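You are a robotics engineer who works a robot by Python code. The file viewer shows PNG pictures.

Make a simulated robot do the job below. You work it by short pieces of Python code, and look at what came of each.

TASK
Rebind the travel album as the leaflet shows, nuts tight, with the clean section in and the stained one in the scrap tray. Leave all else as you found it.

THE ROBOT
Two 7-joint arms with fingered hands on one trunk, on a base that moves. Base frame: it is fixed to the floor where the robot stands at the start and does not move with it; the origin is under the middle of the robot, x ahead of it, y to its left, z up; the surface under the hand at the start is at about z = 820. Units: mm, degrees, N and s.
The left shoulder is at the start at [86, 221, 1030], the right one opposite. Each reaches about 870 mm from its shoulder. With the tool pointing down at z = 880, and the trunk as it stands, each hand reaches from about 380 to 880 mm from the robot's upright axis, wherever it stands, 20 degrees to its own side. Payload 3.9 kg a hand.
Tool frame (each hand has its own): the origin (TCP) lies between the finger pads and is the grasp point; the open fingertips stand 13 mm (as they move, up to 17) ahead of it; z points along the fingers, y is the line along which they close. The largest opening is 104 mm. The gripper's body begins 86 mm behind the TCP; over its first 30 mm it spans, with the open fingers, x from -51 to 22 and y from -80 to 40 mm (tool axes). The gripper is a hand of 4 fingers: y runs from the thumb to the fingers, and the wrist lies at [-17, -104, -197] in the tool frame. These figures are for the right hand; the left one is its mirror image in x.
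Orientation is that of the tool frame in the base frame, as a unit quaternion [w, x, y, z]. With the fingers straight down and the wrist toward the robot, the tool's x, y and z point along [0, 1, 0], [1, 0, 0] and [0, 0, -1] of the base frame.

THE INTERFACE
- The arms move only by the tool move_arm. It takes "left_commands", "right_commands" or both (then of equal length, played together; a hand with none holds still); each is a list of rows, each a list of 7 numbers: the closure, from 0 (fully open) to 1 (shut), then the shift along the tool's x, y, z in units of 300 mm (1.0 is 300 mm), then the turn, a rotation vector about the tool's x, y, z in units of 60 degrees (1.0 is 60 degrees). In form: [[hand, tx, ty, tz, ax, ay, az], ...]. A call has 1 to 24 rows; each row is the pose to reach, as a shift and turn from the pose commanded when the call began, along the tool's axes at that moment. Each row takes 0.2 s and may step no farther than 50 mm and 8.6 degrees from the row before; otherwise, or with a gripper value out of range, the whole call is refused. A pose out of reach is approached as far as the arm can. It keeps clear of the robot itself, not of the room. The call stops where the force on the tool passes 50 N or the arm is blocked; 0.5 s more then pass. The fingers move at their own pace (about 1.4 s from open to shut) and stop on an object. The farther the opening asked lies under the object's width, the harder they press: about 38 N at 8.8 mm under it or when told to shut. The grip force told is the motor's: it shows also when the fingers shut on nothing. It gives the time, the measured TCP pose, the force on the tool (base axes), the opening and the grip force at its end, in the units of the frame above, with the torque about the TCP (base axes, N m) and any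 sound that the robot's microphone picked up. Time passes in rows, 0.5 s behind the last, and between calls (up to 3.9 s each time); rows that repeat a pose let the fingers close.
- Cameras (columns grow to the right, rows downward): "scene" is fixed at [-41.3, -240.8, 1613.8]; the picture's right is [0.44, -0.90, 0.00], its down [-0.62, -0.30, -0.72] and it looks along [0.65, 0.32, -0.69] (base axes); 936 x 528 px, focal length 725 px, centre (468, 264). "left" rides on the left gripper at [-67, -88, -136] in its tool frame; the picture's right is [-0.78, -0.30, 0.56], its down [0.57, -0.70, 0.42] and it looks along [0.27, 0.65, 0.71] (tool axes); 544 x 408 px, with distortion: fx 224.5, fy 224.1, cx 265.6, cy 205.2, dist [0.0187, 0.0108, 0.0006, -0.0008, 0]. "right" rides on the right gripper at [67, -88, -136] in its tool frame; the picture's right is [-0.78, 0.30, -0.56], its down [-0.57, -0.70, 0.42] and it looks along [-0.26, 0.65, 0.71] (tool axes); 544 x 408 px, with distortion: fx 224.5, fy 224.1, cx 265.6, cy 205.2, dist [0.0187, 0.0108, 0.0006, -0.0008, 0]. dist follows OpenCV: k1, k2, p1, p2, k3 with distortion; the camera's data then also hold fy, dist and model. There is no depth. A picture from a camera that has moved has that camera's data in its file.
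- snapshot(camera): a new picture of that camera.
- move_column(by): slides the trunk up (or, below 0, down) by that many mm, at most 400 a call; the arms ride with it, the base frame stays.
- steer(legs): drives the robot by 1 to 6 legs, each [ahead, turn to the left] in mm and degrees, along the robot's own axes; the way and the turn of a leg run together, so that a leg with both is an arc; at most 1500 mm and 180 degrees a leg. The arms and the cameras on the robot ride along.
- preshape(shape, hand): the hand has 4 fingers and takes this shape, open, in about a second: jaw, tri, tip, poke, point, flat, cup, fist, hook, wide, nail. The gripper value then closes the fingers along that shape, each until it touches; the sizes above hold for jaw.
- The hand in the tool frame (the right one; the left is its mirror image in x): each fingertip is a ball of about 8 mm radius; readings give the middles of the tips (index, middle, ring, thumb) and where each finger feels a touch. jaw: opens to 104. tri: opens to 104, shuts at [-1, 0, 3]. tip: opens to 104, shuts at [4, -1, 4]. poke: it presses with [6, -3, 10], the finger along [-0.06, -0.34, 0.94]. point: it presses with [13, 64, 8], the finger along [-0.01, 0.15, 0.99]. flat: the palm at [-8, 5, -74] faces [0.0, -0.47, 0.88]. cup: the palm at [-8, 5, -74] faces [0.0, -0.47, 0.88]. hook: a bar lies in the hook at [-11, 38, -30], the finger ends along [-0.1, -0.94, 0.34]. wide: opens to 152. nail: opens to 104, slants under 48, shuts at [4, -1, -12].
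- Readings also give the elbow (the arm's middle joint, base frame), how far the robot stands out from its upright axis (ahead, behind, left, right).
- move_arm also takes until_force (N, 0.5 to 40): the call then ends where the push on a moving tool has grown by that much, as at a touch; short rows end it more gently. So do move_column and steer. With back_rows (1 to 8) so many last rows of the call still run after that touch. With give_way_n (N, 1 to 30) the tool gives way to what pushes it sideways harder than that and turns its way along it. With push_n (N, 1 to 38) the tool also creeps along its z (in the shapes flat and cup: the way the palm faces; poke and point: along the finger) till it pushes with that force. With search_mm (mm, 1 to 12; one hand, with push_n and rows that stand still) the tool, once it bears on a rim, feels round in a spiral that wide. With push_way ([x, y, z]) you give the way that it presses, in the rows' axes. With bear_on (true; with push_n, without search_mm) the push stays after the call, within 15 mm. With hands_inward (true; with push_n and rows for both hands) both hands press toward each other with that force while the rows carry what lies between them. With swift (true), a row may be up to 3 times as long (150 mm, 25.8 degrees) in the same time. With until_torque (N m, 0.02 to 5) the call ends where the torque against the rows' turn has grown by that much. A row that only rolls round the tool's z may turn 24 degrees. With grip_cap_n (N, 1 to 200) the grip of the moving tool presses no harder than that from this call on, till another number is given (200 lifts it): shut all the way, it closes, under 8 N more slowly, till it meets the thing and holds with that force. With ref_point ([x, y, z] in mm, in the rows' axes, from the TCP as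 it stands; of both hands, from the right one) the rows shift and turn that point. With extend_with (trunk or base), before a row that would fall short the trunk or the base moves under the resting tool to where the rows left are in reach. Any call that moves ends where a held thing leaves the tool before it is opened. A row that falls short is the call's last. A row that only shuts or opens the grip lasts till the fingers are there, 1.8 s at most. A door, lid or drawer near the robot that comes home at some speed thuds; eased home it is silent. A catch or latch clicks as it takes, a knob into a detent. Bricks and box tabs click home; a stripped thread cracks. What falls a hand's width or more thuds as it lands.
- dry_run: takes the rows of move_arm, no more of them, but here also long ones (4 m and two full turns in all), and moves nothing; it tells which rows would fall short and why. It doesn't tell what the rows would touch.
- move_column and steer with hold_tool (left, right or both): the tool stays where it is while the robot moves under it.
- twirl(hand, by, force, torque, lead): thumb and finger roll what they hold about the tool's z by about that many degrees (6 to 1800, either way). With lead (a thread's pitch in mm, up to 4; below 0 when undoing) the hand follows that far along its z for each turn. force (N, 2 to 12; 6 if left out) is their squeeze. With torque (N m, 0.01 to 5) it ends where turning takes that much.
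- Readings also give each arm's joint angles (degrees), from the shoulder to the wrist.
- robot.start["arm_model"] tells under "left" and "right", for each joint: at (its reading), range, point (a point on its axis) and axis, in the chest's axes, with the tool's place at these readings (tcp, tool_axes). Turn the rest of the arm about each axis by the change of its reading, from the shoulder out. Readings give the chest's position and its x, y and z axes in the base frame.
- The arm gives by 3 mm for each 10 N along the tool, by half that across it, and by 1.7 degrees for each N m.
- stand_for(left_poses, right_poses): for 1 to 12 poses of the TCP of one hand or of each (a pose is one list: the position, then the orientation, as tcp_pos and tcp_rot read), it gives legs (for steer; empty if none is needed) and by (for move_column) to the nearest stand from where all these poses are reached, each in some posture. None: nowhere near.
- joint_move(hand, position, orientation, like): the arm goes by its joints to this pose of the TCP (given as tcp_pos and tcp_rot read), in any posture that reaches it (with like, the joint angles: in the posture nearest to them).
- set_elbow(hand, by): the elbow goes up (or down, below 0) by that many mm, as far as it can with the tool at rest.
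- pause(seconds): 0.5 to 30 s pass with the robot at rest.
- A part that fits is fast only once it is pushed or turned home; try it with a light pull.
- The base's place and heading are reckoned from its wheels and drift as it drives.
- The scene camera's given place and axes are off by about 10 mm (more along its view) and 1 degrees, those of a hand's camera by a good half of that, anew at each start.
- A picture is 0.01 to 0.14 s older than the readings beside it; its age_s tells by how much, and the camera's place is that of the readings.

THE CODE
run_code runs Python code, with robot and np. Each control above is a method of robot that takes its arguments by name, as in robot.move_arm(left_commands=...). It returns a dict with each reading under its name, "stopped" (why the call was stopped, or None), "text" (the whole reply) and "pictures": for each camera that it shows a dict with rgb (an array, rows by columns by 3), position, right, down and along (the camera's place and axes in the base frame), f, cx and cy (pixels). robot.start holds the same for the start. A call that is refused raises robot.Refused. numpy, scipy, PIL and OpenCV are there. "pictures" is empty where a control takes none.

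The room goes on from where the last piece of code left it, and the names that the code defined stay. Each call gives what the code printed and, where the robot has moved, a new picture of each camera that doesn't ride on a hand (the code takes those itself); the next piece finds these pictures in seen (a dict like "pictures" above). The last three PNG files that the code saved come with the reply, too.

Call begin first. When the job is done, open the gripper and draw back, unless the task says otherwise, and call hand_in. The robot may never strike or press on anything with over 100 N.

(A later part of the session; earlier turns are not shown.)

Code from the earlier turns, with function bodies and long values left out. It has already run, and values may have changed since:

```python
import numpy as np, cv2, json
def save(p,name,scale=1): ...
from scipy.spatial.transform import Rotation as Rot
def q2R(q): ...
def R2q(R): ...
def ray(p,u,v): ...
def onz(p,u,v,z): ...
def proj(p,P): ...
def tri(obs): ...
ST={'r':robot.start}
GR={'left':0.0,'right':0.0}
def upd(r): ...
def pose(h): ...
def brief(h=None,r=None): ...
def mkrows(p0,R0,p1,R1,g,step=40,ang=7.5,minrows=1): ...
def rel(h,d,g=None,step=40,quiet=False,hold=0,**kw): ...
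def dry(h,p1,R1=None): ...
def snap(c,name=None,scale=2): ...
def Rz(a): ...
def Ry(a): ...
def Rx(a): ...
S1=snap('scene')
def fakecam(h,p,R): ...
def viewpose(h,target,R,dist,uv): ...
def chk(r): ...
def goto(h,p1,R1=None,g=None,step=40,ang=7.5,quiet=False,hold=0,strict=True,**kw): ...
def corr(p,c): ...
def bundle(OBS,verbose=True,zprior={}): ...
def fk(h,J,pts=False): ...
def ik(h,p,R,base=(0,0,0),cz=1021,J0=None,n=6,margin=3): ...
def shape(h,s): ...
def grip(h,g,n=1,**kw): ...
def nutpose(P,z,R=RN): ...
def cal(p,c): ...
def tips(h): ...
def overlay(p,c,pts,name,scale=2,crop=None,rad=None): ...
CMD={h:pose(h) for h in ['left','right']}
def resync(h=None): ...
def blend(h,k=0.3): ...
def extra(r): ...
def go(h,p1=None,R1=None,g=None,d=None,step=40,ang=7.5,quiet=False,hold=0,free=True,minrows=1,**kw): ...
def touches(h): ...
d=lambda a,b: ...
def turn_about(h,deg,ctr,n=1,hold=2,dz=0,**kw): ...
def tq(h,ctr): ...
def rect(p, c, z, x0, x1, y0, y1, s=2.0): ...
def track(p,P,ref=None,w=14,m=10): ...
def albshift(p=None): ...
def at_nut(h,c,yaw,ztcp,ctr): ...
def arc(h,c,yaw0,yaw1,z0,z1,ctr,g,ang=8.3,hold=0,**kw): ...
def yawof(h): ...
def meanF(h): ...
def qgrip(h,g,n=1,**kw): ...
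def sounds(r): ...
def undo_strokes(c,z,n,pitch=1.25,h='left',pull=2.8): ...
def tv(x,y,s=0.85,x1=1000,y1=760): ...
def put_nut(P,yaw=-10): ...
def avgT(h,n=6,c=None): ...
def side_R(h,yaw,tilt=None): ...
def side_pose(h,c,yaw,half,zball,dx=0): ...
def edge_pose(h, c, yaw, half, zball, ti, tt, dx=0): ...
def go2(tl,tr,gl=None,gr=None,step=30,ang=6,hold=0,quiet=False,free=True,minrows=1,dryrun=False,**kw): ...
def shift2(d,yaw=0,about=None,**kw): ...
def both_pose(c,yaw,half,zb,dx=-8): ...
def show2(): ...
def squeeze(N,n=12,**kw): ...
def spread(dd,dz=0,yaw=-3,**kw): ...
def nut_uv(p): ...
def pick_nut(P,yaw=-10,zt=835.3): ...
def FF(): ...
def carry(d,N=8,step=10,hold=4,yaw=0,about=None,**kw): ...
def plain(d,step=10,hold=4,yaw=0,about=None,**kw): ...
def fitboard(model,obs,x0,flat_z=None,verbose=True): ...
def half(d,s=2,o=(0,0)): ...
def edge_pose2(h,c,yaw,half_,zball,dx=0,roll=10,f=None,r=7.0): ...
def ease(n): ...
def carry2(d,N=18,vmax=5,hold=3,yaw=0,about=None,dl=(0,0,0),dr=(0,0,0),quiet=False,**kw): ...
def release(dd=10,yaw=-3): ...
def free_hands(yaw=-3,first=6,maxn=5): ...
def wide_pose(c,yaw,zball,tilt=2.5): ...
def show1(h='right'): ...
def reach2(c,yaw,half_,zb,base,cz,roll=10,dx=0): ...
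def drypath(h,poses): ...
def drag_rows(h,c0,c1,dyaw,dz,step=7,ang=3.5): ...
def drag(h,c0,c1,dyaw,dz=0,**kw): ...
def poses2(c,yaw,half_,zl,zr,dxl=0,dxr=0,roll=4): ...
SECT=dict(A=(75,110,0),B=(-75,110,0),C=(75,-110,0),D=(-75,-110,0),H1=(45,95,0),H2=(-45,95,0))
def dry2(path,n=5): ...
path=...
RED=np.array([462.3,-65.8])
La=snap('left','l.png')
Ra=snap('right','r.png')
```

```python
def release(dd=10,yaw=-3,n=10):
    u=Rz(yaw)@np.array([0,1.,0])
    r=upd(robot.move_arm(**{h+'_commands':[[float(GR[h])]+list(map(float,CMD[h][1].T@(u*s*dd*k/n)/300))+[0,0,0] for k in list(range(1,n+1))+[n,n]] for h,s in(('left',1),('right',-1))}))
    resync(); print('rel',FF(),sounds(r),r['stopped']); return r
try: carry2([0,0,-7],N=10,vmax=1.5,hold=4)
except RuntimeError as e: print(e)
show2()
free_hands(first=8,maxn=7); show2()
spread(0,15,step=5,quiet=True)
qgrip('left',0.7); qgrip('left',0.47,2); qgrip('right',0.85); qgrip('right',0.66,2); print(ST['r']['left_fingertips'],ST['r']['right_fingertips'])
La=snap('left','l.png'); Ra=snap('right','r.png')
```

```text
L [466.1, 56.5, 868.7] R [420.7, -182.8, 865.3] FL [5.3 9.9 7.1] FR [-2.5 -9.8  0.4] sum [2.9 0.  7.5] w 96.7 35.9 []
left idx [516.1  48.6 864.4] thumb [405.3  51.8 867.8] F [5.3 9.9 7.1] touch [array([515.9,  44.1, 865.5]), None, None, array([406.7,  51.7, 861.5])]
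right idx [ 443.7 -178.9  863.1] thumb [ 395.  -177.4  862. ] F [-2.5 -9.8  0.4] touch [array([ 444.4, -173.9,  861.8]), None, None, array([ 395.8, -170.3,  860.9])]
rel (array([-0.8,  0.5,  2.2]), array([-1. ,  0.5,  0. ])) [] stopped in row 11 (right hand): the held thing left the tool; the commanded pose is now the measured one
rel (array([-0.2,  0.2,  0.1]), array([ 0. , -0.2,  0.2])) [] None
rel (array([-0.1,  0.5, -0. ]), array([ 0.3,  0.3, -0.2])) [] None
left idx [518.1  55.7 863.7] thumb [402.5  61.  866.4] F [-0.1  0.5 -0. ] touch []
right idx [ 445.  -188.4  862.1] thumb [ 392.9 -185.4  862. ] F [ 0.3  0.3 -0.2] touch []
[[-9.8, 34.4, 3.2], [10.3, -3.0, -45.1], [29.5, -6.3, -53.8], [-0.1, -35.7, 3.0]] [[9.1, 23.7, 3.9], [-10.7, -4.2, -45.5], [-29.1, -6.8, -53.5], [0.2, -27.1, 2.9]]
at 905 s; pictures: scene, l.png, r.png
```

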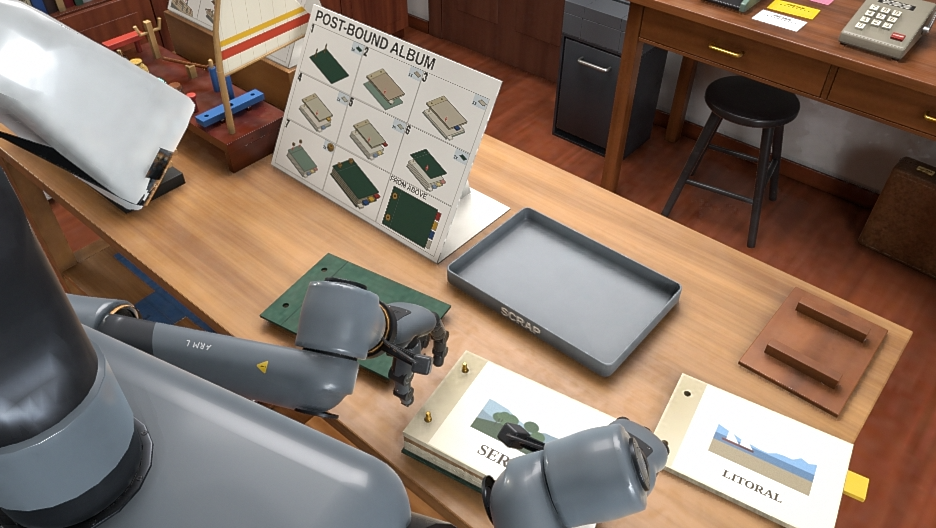

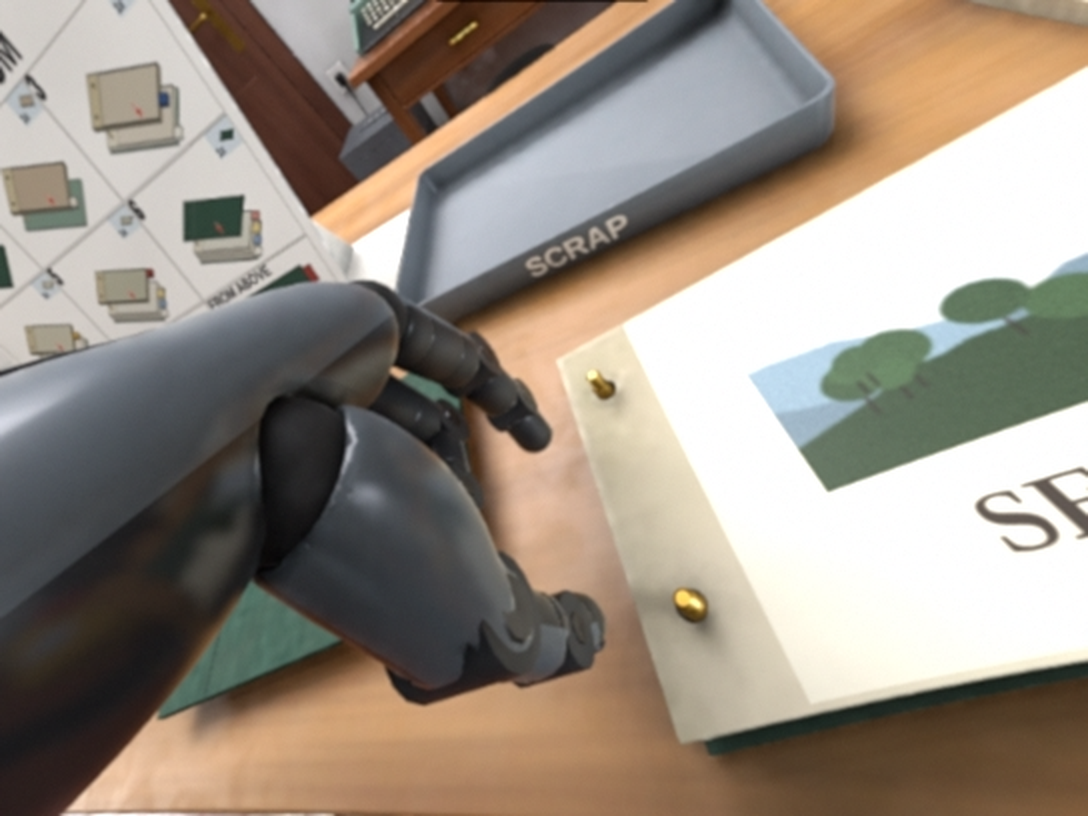

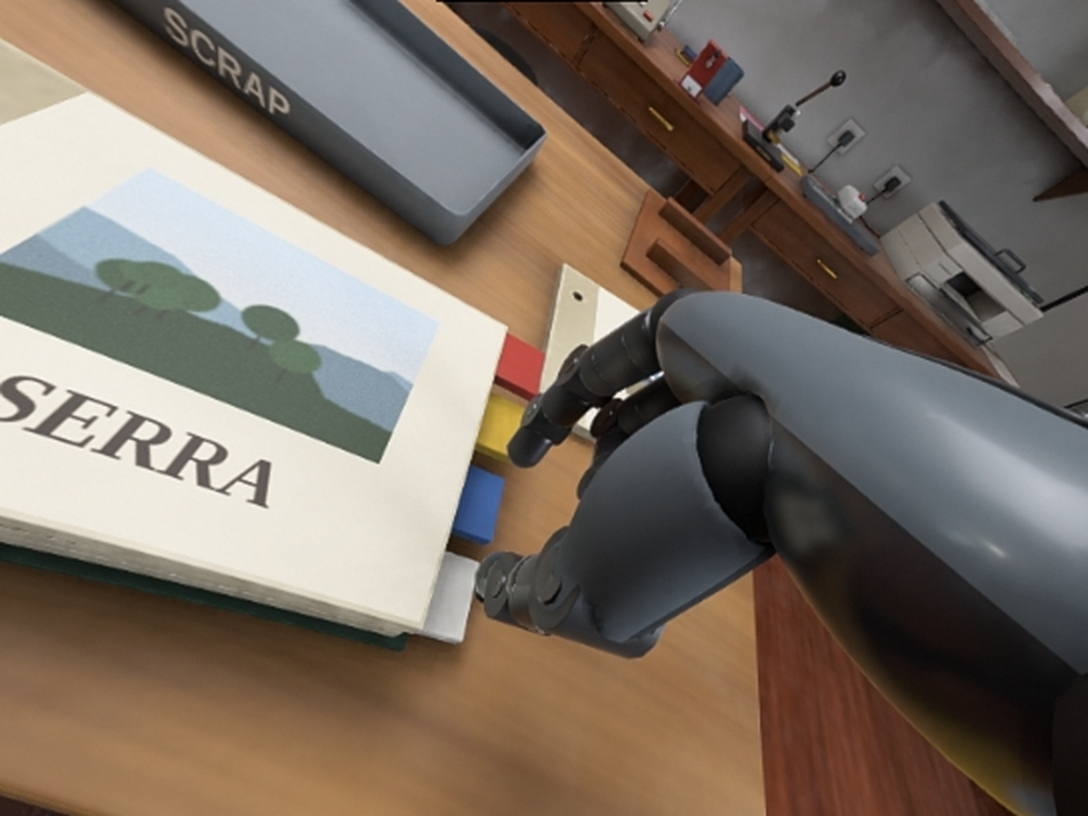

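```python
Rs,ts=fitboard(SECT,[(Ra,'right',half(dict(C=(508,326),D=(421,628)))),(La,'left',half(dict(A=(556,360),B=(681,742))))],[462,-64,861,-3],flat_z=861.2)
def level_fix(zl,zr):
    # correct height and pitch of each fingertip pair from the readings
    T=[]
    for h,z in (('left',zl),('right',zr)):
        t=tips(h); e=z-(t[0][2]+t[3][2])/2
        T.append((CMD[h][0]+[0,0,0.7*e],CMD[h][1]))
    go2(*T,quiet=True,free=False,hold=2)
RED=ts[:2].copy(); yR=np.degrees(np.arctan2(Rs[1,0],Rs[0,0]))
resync()
go2(*poses2(RED,yR,115,875,875,-26,-35,roll=0),quiet=True,step=10)
go2(*poses2(RED,yR,113,857.6,857.6,-26,-35,roll=0),quiet=True,step=4,hold=3); level_fix(857.6,857.6); show2()
r=squeeze(5,n=12,grip_cap_n=1); show2()
r=squeeze(15,n=10); show2()
```

```text
pose [462.89 -65.37 861.41  -4.61   0.    -0.01] res [-0.4  0.7 -1.3 -1.1  1.3  0.1  0.7 -0.   0.6  0.  -0.1]
left idx [481.5  51.8 857.6] thumb [410.5  58.5 858.3] F [-0.   1.3 -0.2] touch [array([482.8,  45.3, 859.5]), None, None, array([408.3,  50.5, 860.1])]
right idx [ 443.2 -185.2  856.8] thumb [ 391.8 -181.   856.9] F [ 0.2 -0.1  0.1] touch []
  > left_mean force: [0.24, 5.24, 0.47]
  > left_touch: [[-15.2, 34.8, 2.3], -, -, [-7.0, -38.1, 0.1]]
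  > right_mean force: [-0.51, -2.84, 0.27]
  > right_touch: [-, -, -, [7.4, -29.0, 0.1]]
left idx [482.3  51.7 857.1] thumb [412.   58.4 856.8] F [0.2 5.2 0.5] touch [array([483.9,  46.2, 857.9]), None, None, array([410.6,  50. , 859.8])]
right idx [ 443.6 -181.2  858.1] thumb [ 393.5 -177.8  859. ] F [-0.5 -2.8  0.3] touch [None, None, None, array([ 392. , -169.9,  861. ])]
  > left_mean force: [0.4, 14.87, 2.0]
  > left_touch: [[-14.2, 35.4, 2.1], -, -, [-5.3, -37.9, 0.3]]
  > right_mean force: [-1.26, -11.55, 0.39]
  > right_touch: [[13.2, 24.1, 2.0], -, -, [3.7, -28.7, -0.4]]
left idx [481.7  49.4 856.3] thumb [411.7  56.8 856.4] F [ 0.4 14.9  2. ] touch [array([483.8,  45. , 857.3]), None, None, array([410.1,  48.6, 858.7])]
right idx [ 443.  -179.7  857.5] thumb [ 392.1 -178.   859. ] F [ -1.3 -11.6   0.4] touch [array([ 444.4, -175.8,  859.3]), None, None, array([ 390.9, -171.5,  860.8])]
at 913 s; pictures: scene
```

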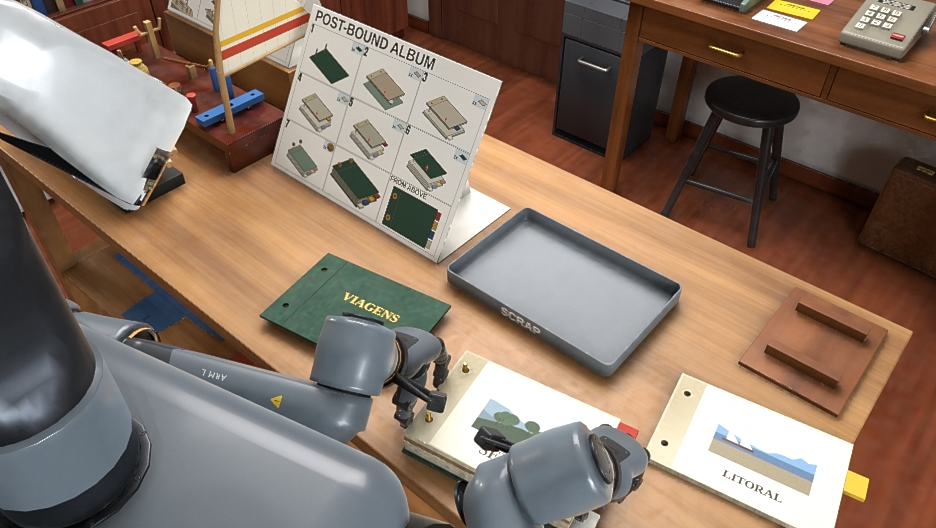

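```python
def balance(N=15,tol=1.0,k=0.25,maxit=4):
    for i in range(maxit):
        a,b=FF(); s=(a+b)[:2]
        if np.linalg.norm(s)<tol: break
        carry2([k*s[0],k*s[1],0],N=N,vmax=2,hold=5)
balance()
for dz in [3,3,4]:
    carry2([0,0,dz],N=15,vmax=1.5,hold=6)
show2()
La=snap('left','l.png'); Ra=snap('right','r.png')
```

```text
L [447.1, 57.0, 859.4] R [418.0, -182.2, 860.9] FL [ 0.5 15.9  1.6] FR [ -2.4 -14.2   0.5] sum [-1.8  1.8  2.2] w 55.1 37.7 []
L [447.1, 57.0, 859.3] R [416.8, -181.5, 860.5] FL [ 1.4 15.3  2.1] FR [ -1.6 -14.2   0.6] sum [-0.2  1.1  2.7] w 55.2 37.8 []
L [447.0, 57.0, 859.3] R [416.8, -181.4, 860.4] FL [ 1.3 15.2  1.9] FR [ -1.8 -14.1   0.3] sum [-0.5  1.1  2.2] w 55.2 37.8 []
L [448.0, 58.2, 860.5] R [416.7, -181.0, 860.4] FL [ 2.2 14.9  1.8] FR [ -2.4 -14.9   0.5] sum [-0.2 -0.   2.3] w 55.5 37.8 []
L [447.2, 57.7, 862.3] R [418.1, -183.0, 862.4] FL [ 1.9 15.  -1.1] FR [ -2.4 -15.   -0.8] sum [-0.4  0.  -1.9] w 55.6 37.8 []
L [447.8, 58.4, 864.4] R [417.2, -181.0, 866.2] FL [ 2.7 14.5 -1.2] FR [ -2.6 -14.7  -1. ] sum [ 0.1 -0.2 -2.2] w 55.6 37.8 []
L [446.3, 58.2, 868.5] R [418.3, -181.5, 869.7] FL [ 2.5 15.  -1.3] FR [ -2.7 -14.9  -1.1] sum [-0.2  0.1 -2.4] w 55.6 37.8 []
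left idx [482.4  51.1 864.3] thumb [411.1  58.7 865.5] F [ 2.5 15.  -1.3] touch [array([482.9,  45.7, 866.6]), None, None, array([409.6,  51.5, 867.6])]
right idx [ 443.6 -178.9  866.2] thumb [ 392.7 -177.1  867.7] F [ -2.7 -14.9  -1.1] touch [array([ 445.8, -174. ,  867.8]), None, None, array([ 391.3, -170.3,  869.1])]
at 929 s; pictures: scene, l.png, r.png
```

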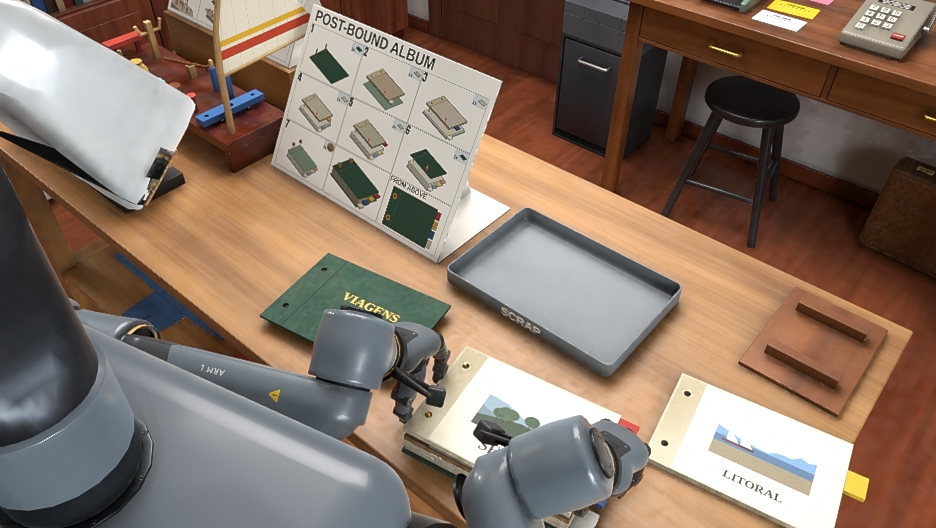

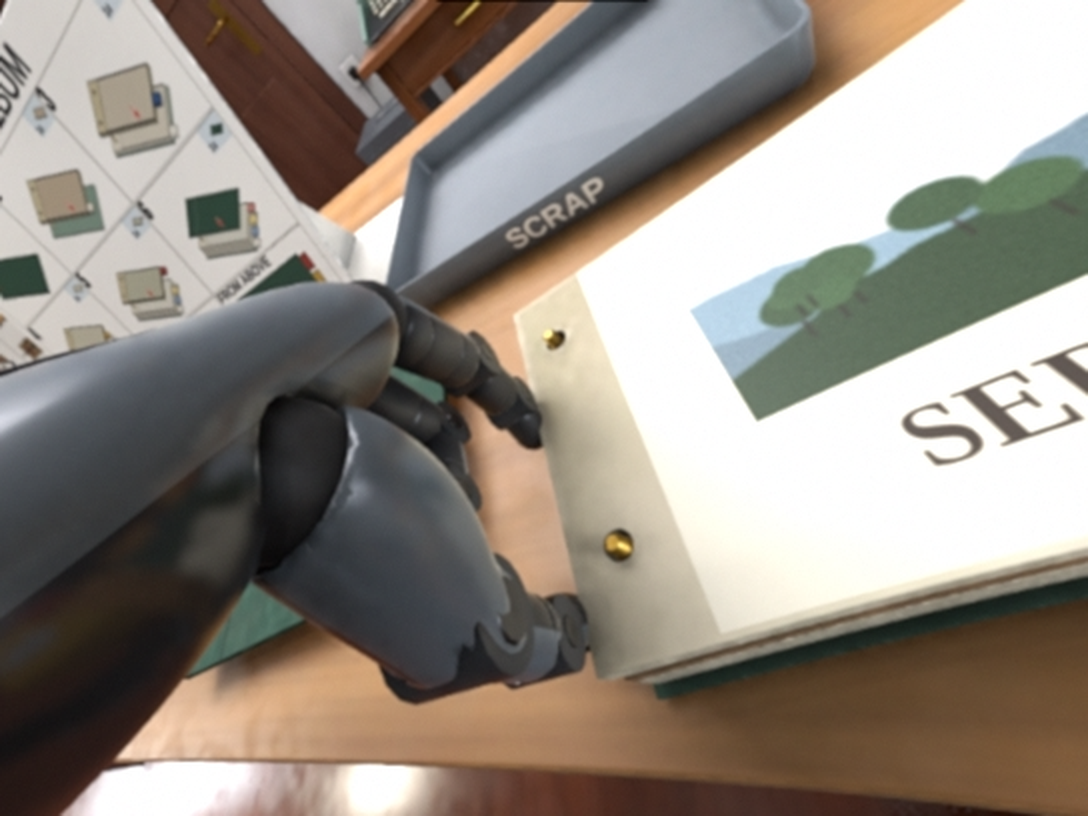

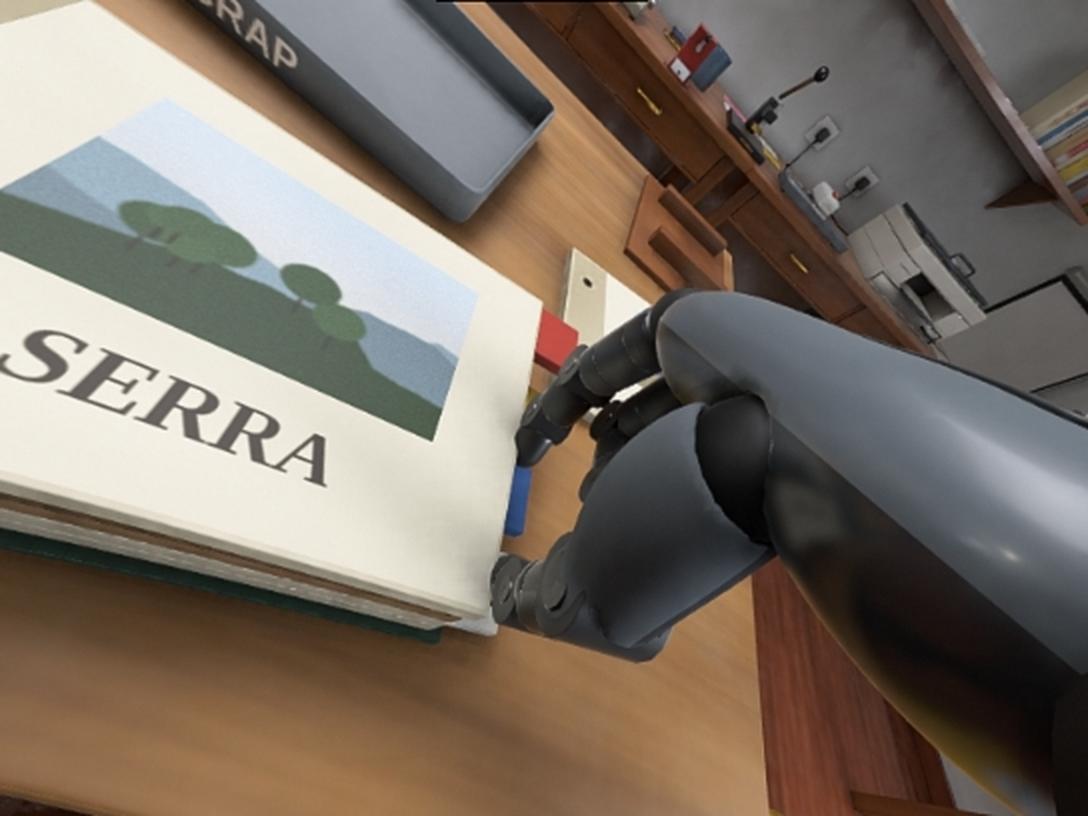

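```python
carry2([0,0,10],N=15,vmax=2,hold=4)
carry2([0,0,17],N=17,vmax=3,hold=4); show2()
def held_ref(c):
    global HREF
    HREF=(np.array(c[:2],float),{h:pose(h)[0].copy() for h in CMD})
def held_c():
    c,P=HREF; return c+np.mean([pose(h)[0][:2]-P[h][:2] for h in CMD],0)
def zs(): return [float(np.mean([tips(h)[0][2],tips(h)[3][2]])) for h in ('left','right')]
def carry_to(c,zl,zr,N=17,leg=60,vmax=4):
    while True:
        d=np.array(c)-held_c(); z=zs(); L=np.linalg.norm(d); n=max(1,int(np.ceil(max(L,abs(zl-z[0]))/leg)))
        carry2([d[0]/n,d[1]/n,0],dl=(0,0,(zl-z[0])/n),dr=(0,0,(zr-z[1])/n),N=N,vmax=vmax,hold=2)
        a,b=FF()
        if abs((a+b)[2])>5 or np.linalg.norm((a+b)[:2])>3.5: raise RuntimeError('unexpected force')
        if n==1: break
held_ref(RED); print(zs())
carry_to([445,-200],892,893.5); show2()
La=snap('left','l.png')
```

```text
L [447.7, 58.6, 879.5] R [418.2, -181.6, 880.1] FL [ 2.5 14.4 -1.2] FR [ -2.3 -14.8  -1.1] sum [ 0.2 -0.4 -2.3] w 55.6 37.8 []
L [447.5, 57.4, 896.3] R [418.3, -180.1, 897.9] FL [ 3.  16.8 -1.2] FR [ -2.6 -16.6  -1.2] sum [ 0.3  0.1 -2.3] w 55.7 37.8 []
left idx [483.7  50.3 892.4] thumb [412.3  57.8 893.4] F [ 3.  16.8 -1.2] touch [array([484.4,  44.8, 894. ]), None, None, array([410.9,  49.6, 896.5])]
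right idx [ 443.6 -177.5  894.3] thumb [ 392.7 -175.6  896. ] F [ -2.6 -16.6  -1.2] touch [array([ 445.2, -172.8,  895.6]), None, None, array([ 391.3, -168.2,  897.9])]
[892.876660144723, 895.1458058930154]
L [440.0, 14.0, 896.4] R [412.4, -225.2, 895.6] FL [ 3.2 16.6 -0.8] FR [ -3.  -17.   -1.1] sum [ 0.2 -0.4 -1.9] w 55.8 37.8 []
L [434.9, -32.4, 896.3] R [406.1, -270.9, 896.4] FL [ 3.4 17.  -1.1] FR [ -2.7 -16.8  -1.2] sum [ 0.7  0.2 -2.3] w 55.9 37.8 []
L [427.6, -77.2, 896.3] R [400.4, -315.5, 893.9] FL [ 3.  16.5 -0.9] FR [ -3.2 -16.8  -1. ] sum [-0.2 -0.4 -1.9] w 56.0 37.8 []
left idx [463.9 -84.2 892.4] thumb [392.4 -76.9 893.4] F [ 3.  16.5 -0.9] touch [array([464.7, -88.3, 894.4]), None, None, array([392.4, -83.3, 895.3])]
right idx [ 425.7 -312.9  890.3] thumb [ 374.8 -311.1  892. ] F [ -3.2 -16.8  -1. ] touch [array([ 427.1, -308.3,  891. ]), None, None, array([ 373.4, -304.7,  892.6])]
at 945 s; pictures: scene, l.png
```

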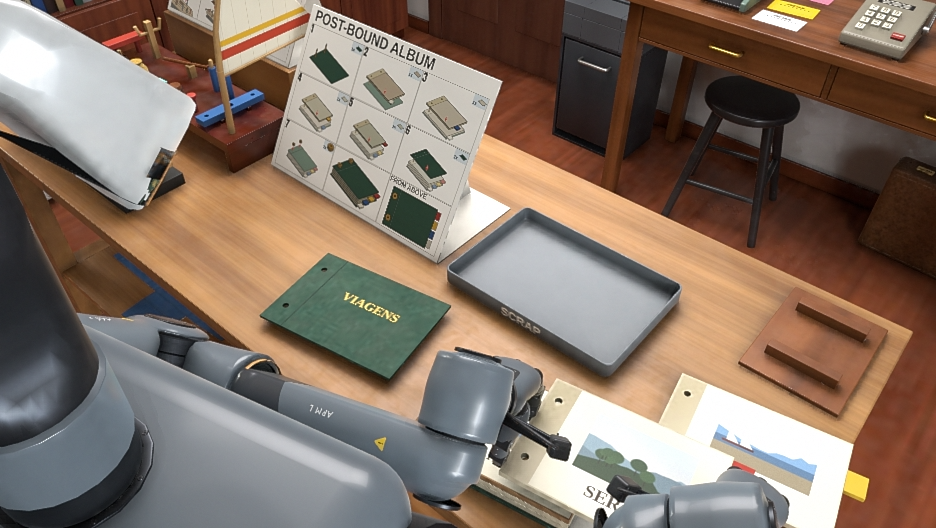

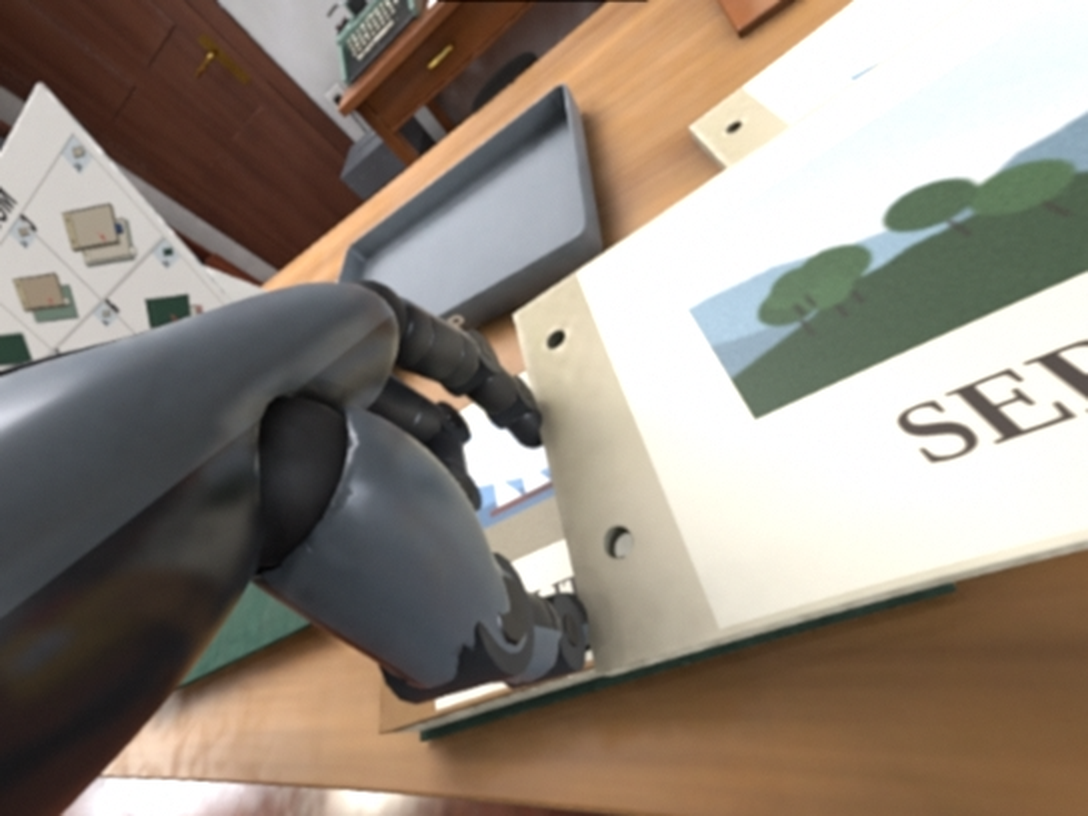

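```python
print(ST['r']['left_joint angles'],ST['r']['right_joint angles'])
carry_to([403,-341],874,875.5); print(held_c()); brief()
La=snap('left','l.png'); Ra=snap('right','r.png')
```

```text
[37.4, 18.0, -73.6, 113.8, 2.9, -102.6, 88.2] [-26.2, 31.1, -8.1, 140.2, 3.2, -75.5, 37.2]
L [413.4, -122.5, 889.6] R [387.4, -362.9, 889.2] FL [ 2.9 16.7 -0.7] FR [ -3.  -17.1  -1.1] sum [-0.1 -0.4 -1.8] w 55.9 37.8 []
L [397.8, -170.1, 884.7] R [374.2, -409.6, 883.7] FL [ 3.  16.3 -0.7] FR [ -3. -17.  -1.] sum [ 0.  -0.7 -1.7] w 56.3 37.8 []
L [385.5, -217.9, 878.1] R [361.4, -458.3, 877.0] FL [ 2.6 16.4 -0.8] FR [ -3.7 -16.6  -1.2] sum [-1.1 -0.2 -2. ] w 56.4 37.8 []
[ 403.4 -342.1]
left pos [385.5, -217.9, 878.1] rot [-0.002, 0.679, 0.734, 0.004] F [3.1, 16.7, -0.6] T [0.05, 0.0, 0.44] w 56.4 gf 0.8 J [41.9, -8.1, -79.6, 87.8, 1.4, -102.9, 94.7]
right pos [361.4, -458.3, 877.0] rot [0.01, 0.793, 0.609, 0.001] F [-3.2, -16.8, -1.0] T [-0.06, 0.01, -0.14] w 37.8 gf 1.1 J [-38.6, 35.1, 16.0, 133.1, 28.2, -60.3, 20.7]
at 956 s; pictures: scene, l.png, r.png
```

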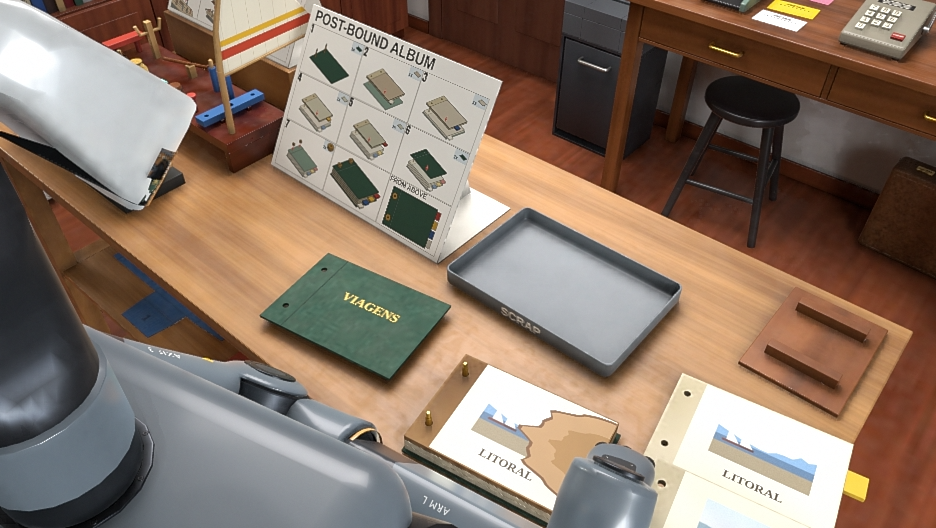

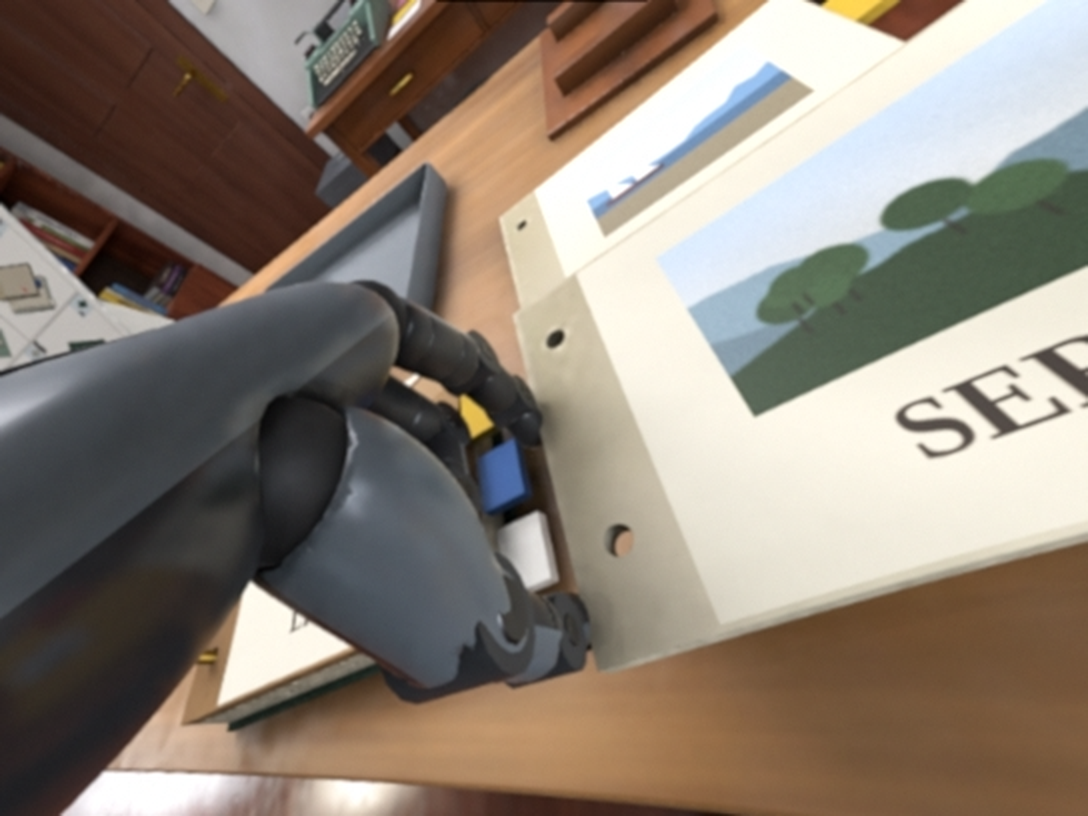

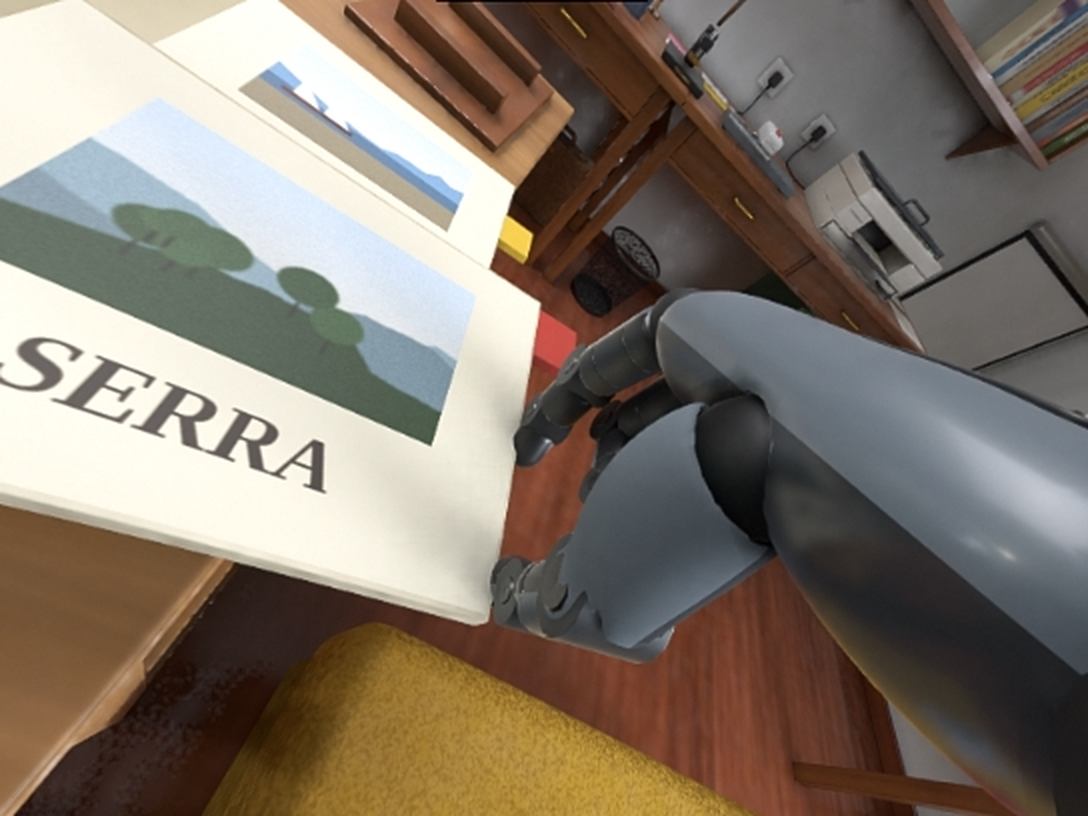

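```python
q=cal(Ra,'right'); print(onz(q,115,281,820.4),onz(q,36,374,820.4)); show2()
carry_to([403,-340],836,835,N=15)
for i in range(8):
    carry2([0,0,-1.3],N=15,vmax=2,hold=5)
    if meanF('left')[2]>0.2: break
for i in range(8):
    if meanF('right')[2]>-0.4: break
    carry2([0,0,0],dr=(0,0,-1.3),N=15,vmax=2,hold=5)
show2(); print(held_c())
```

```text
[ 335.3 -377.4  820.4] [ 286.1 -363.3  820.4]
left idx [ 421.8 -224.9  874.2] thumb [ 350.4 -218.9  873.9] F [ 2.6 16.4 -0.8] touch [array([ 422.6, -230.6,  876.3]), None, None, array([ 350.4, -225.3,  876.4])]
right idx [ 386.7 -455.7  873.4] thumb [ 335.8 -453.9  875.1] F [ -3.7 -16.6  -1.2] touch [array([ 388.3, -451.6,  875.1]), None, None, array([ 334. , -447.7,  875.8])]
L [385.1, -216.2, 840.8] R [361.1, -453.4, 837.4] FL [ 2.4 14.8 -0.9] FR [ -2.8 -14.6  -1.5] sum [-0.4  0.3 -2.5] w 56.4 37.8 []
L [384.9, -215.2, 839.0] R [361.1, -454.7, 836.8] FL [ 2.7 14.8 -0.8] FR [ -2.8 -14.9  -1.1] sum [-0.1 -0.1 -2. ] w 56.4 37.8 []
L [385.5, -216.7, 836.3] R [360.8, -454.1, 835.7] FL [ 2.7 14.8 -0.8] FR [ -2.9 -14.5  -1.5] sum [-0.2  0.3 -2.3] w 56.4 37.8 []
L [385.8, -215.3, 836.2] R [361.6, -455.2, 834.8] FL [ 2.6 14.7 -0.9] FR [ -2.9 -14.7  -1. ] sum [-0.3  0.  -1.9] w 56.4 37.8 []
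L [384.5, -214.4, 835.7] R [361.2, -454.1, 833.8] FL [ 2.7 15.1 -0.9] FR [ -2.5 -14.9  -1. ] sum [ 0.2  0.2 -1.9] w 56.4 37.8 []
L [386.0, -215.2, 833.5] R [360.9, -455.8, 832.1] FL [ 2.8 14.9 -1. ] FR [ -2.8 -14.7  -1.4] sum [-0.1  0.3 -2.5] w 56.4 37.8 []
L [385.7, -215.0, 832.6] R [361.4, -455.5, 832.0] FL [ 2.5 15.2  1.5] FR [ -2.6 -14.5  -1.1] sum [-0.1  0.7  0.4] w 56.3 37.8 []
L [385.4, -214.9, 832.6] R [361.0, -454.0, 829.5] FL [ 2.9 14.4  1.7] FR [ -2.8 -15.   -0.6] sum [ 0.1 -0.6  1.1] w 56.3 37.9 []
L [385.2, -214.8, 832.6] R [361.6, -456.2, 829.2] FL [ 3.  14.8  1.4] FR [ -2.9 -15.2   0.1] sum [ 0.2 -0.4  1.6] w 56.3 37.8 []
left idx [ 421.5 -221.9  828.9] thumb [ 350.1 -215.7  828.3] F [ 3.  14.8  1.4] touch [array([ 422.8, -226.6,  829.6]), None, None, array([ 349.3, -221.8,  826. ])]
right idx [ 387.1 -453.1  826.2] thumb [ 334.7 -452.5  826.5] F [ -2.9 -15.2   0.1] touch [array([ 388.3, -449.2,  826.4]), None, None, array([ 334. , -446.2,  826.8])]
[ 403.4 -339.5]
at 976 s; pictures: scene
```

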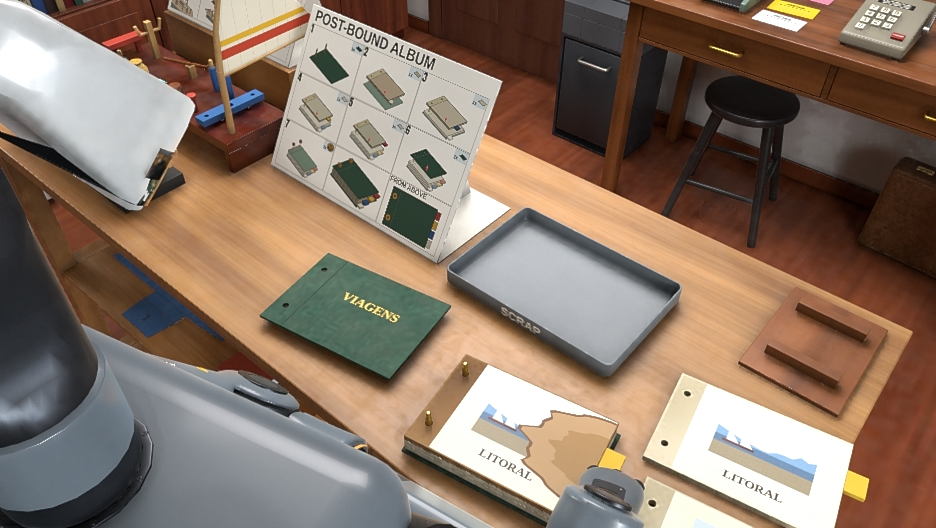

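```python
def free_hands(yaw=-3,first=9,maxn=6,last=2):
    for i in range(maxn):
        r=release(first if i==0 else 3,yaw,n=10 if i==0 else 4)
        t=[x for h in('left','right') for x in touches(h) if x is not None]
        if abs(FF()[0][1])<0.8 and abs(FF()[1][1])<0.8 and not r['stopped']: break
    r=release(last,yaw,n=3); show2()
free_hands(yaw=-5)
La=snap('left','l.png'); Ra=snap('right','r.png')
```

```text
rel (array([ 0.6,  0.8, -0.5]), array([-0.7, -1.5,  0.3])) [] stopped in row 11 (left hand): the held thing left the tool; the commanded pose is now the measured one
rel (array([ 0.5, -0.4,  0.1]), array([-0.2, -0.1, -0.1])) [] None
rel (array([-0. ,  0. ,  0.2]), array([ 0.2, -0.3, -0. ])) [] None
left idx [ 418.4 -214.9  830.5] thumb [ 347.5 -210.2  831.2] F [-0.   0.   0.2] touch []
right idx [ 388.  -460.6  825.4] thumb [ 335.3 -455.5  825.7] F [ 0.2 -0.3 -0. ] touch []
at 981 s; pictures: scene, l.png, r.png
```

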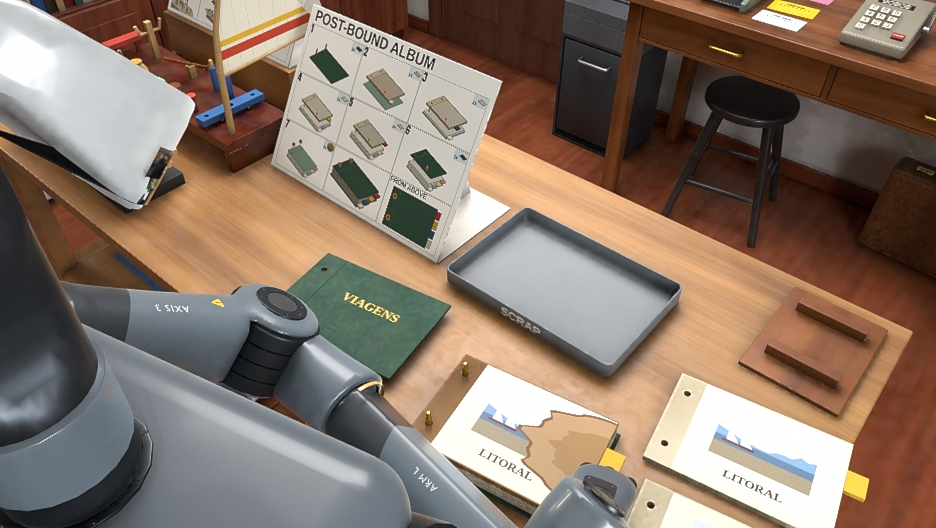

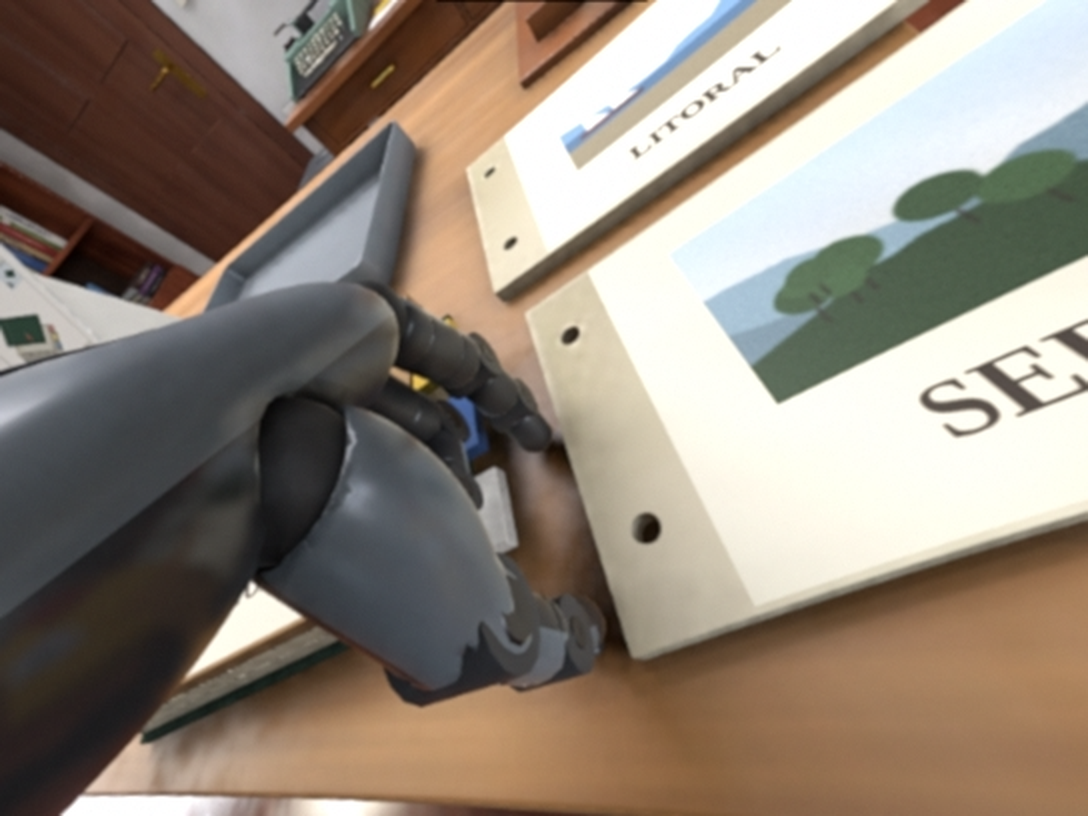

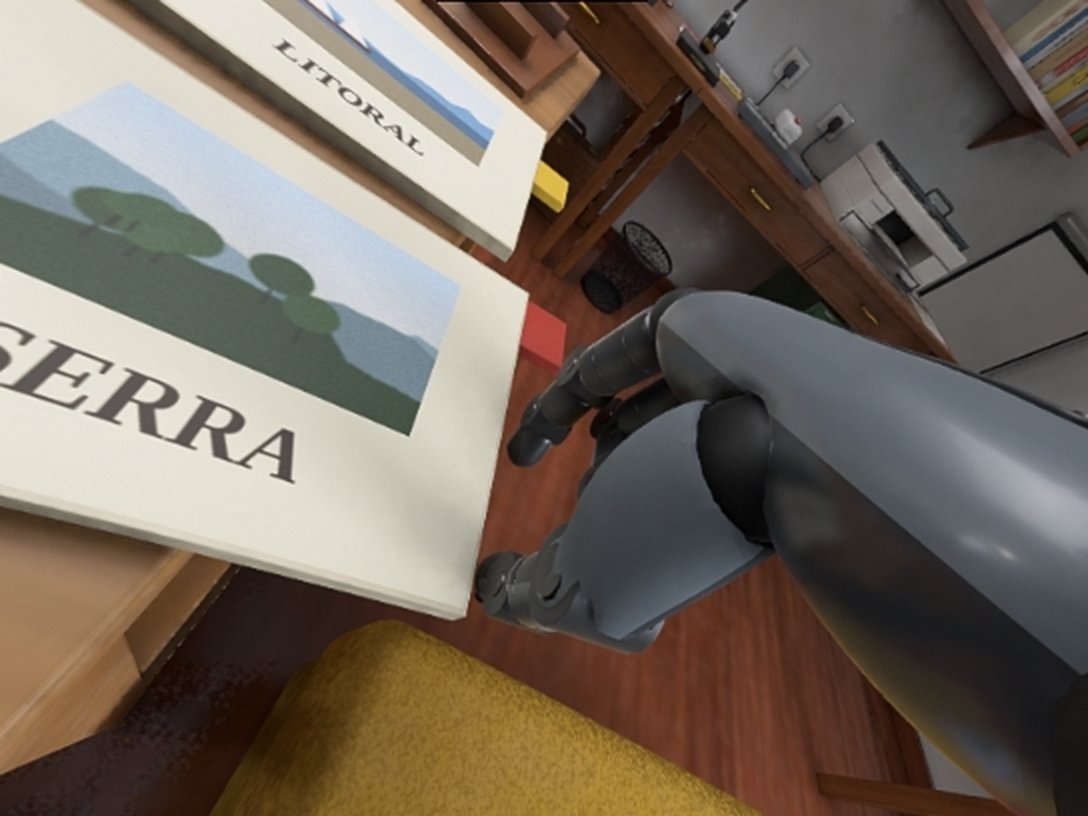

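```python
Rr_,tr_=fitboard(SECT,[(Ra,'right',half(dict(C=(529,294),D=(467,610)))),(La,'left',half(dict(A=(525,313),B=(632,654),H1=(571,335),H2=(647,528))))],[403,-340,829.6,-4],flat_z=829.6)
REDH={h:pose(h) for h in CMD}
go2((CMD['left'][0]+[0,1,20],CMD['left'][1]),(CMD['right'][0]+[0,-5,20],CMD['right'][1]),step=4,quiet=True); print(FF())
shift2([10,0,55],step=15,quiet=True)
qgrip('right',0.15,2); print(ST['r']['right_fingertips'])
YEL=np.array([462.5,-65.0])
P=poses2(YEL,-3.5,110+8,900,900,0,0,roll=2)
go2(*P,step=25)
La=snap('left','l.png'); Ra=snap('right','r.png')
q=cal(S1,'scene')
for z in (845,850): print(z,[onz(q,u,v,z) for u,v in [(527,207),(445,270),(609,372),(683,285)]])
```

```text
pose [ 405.16 -337.84  830.26   -3.33   -0.03    0.08] res [-2.6 -1.5 -4.6 -0.7  1.8 -1.8  3.5 -0.5  0.1 -0.9  0.5 -0.1  2.  -0.3
  0.8]
(array([ 0.2, -0.4,  0. ]), array([-1.3,  0. ,  0.7]))
[[10.8, 51.3, 3.4], [-11.1, -3.8, -45.3], [-29.6, -7.4, -53.7], [0.1, -53.0, 3.3]]
left pos [469.0, 64.4, 902.8] rot [0.014, 0.685, 0.729, -0.006] F [0.5, -0.7, 0.3] T [0.01, -0.01, 0.02] w 55.2 gf 0.0 J [47.7, 55.1, -79.5, 130.6, 16.9, -81.6, 97.0]
right pos [454.8, -195.9, 902.8] rot [-0.011, 0.762, 0.647, 0.011] F [-0.4, 0.2, 0.4] T [0.02, -0.01, 0.02] w 88.0 gf 0.0 J [-6.2, 29.8, -26.9, 133.5, -1.3, -85.1, 46.6]
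845 [array([888.1,  94.8, 845. ]), array([686.7, 147. , 845. ]), array([ 608.7, -143.7,  845. ]), array([ 819.4, -191.1,  845. ])]
850 [array([882.1,  92.6, 850. ]), array([682.1, 144.5, 850. ]), array([ 604.6, -144.4,  850. ]), array([ 813.9, -191.5,  850. ])]
at 988 s; pictures: scene, l.png, r.png
```

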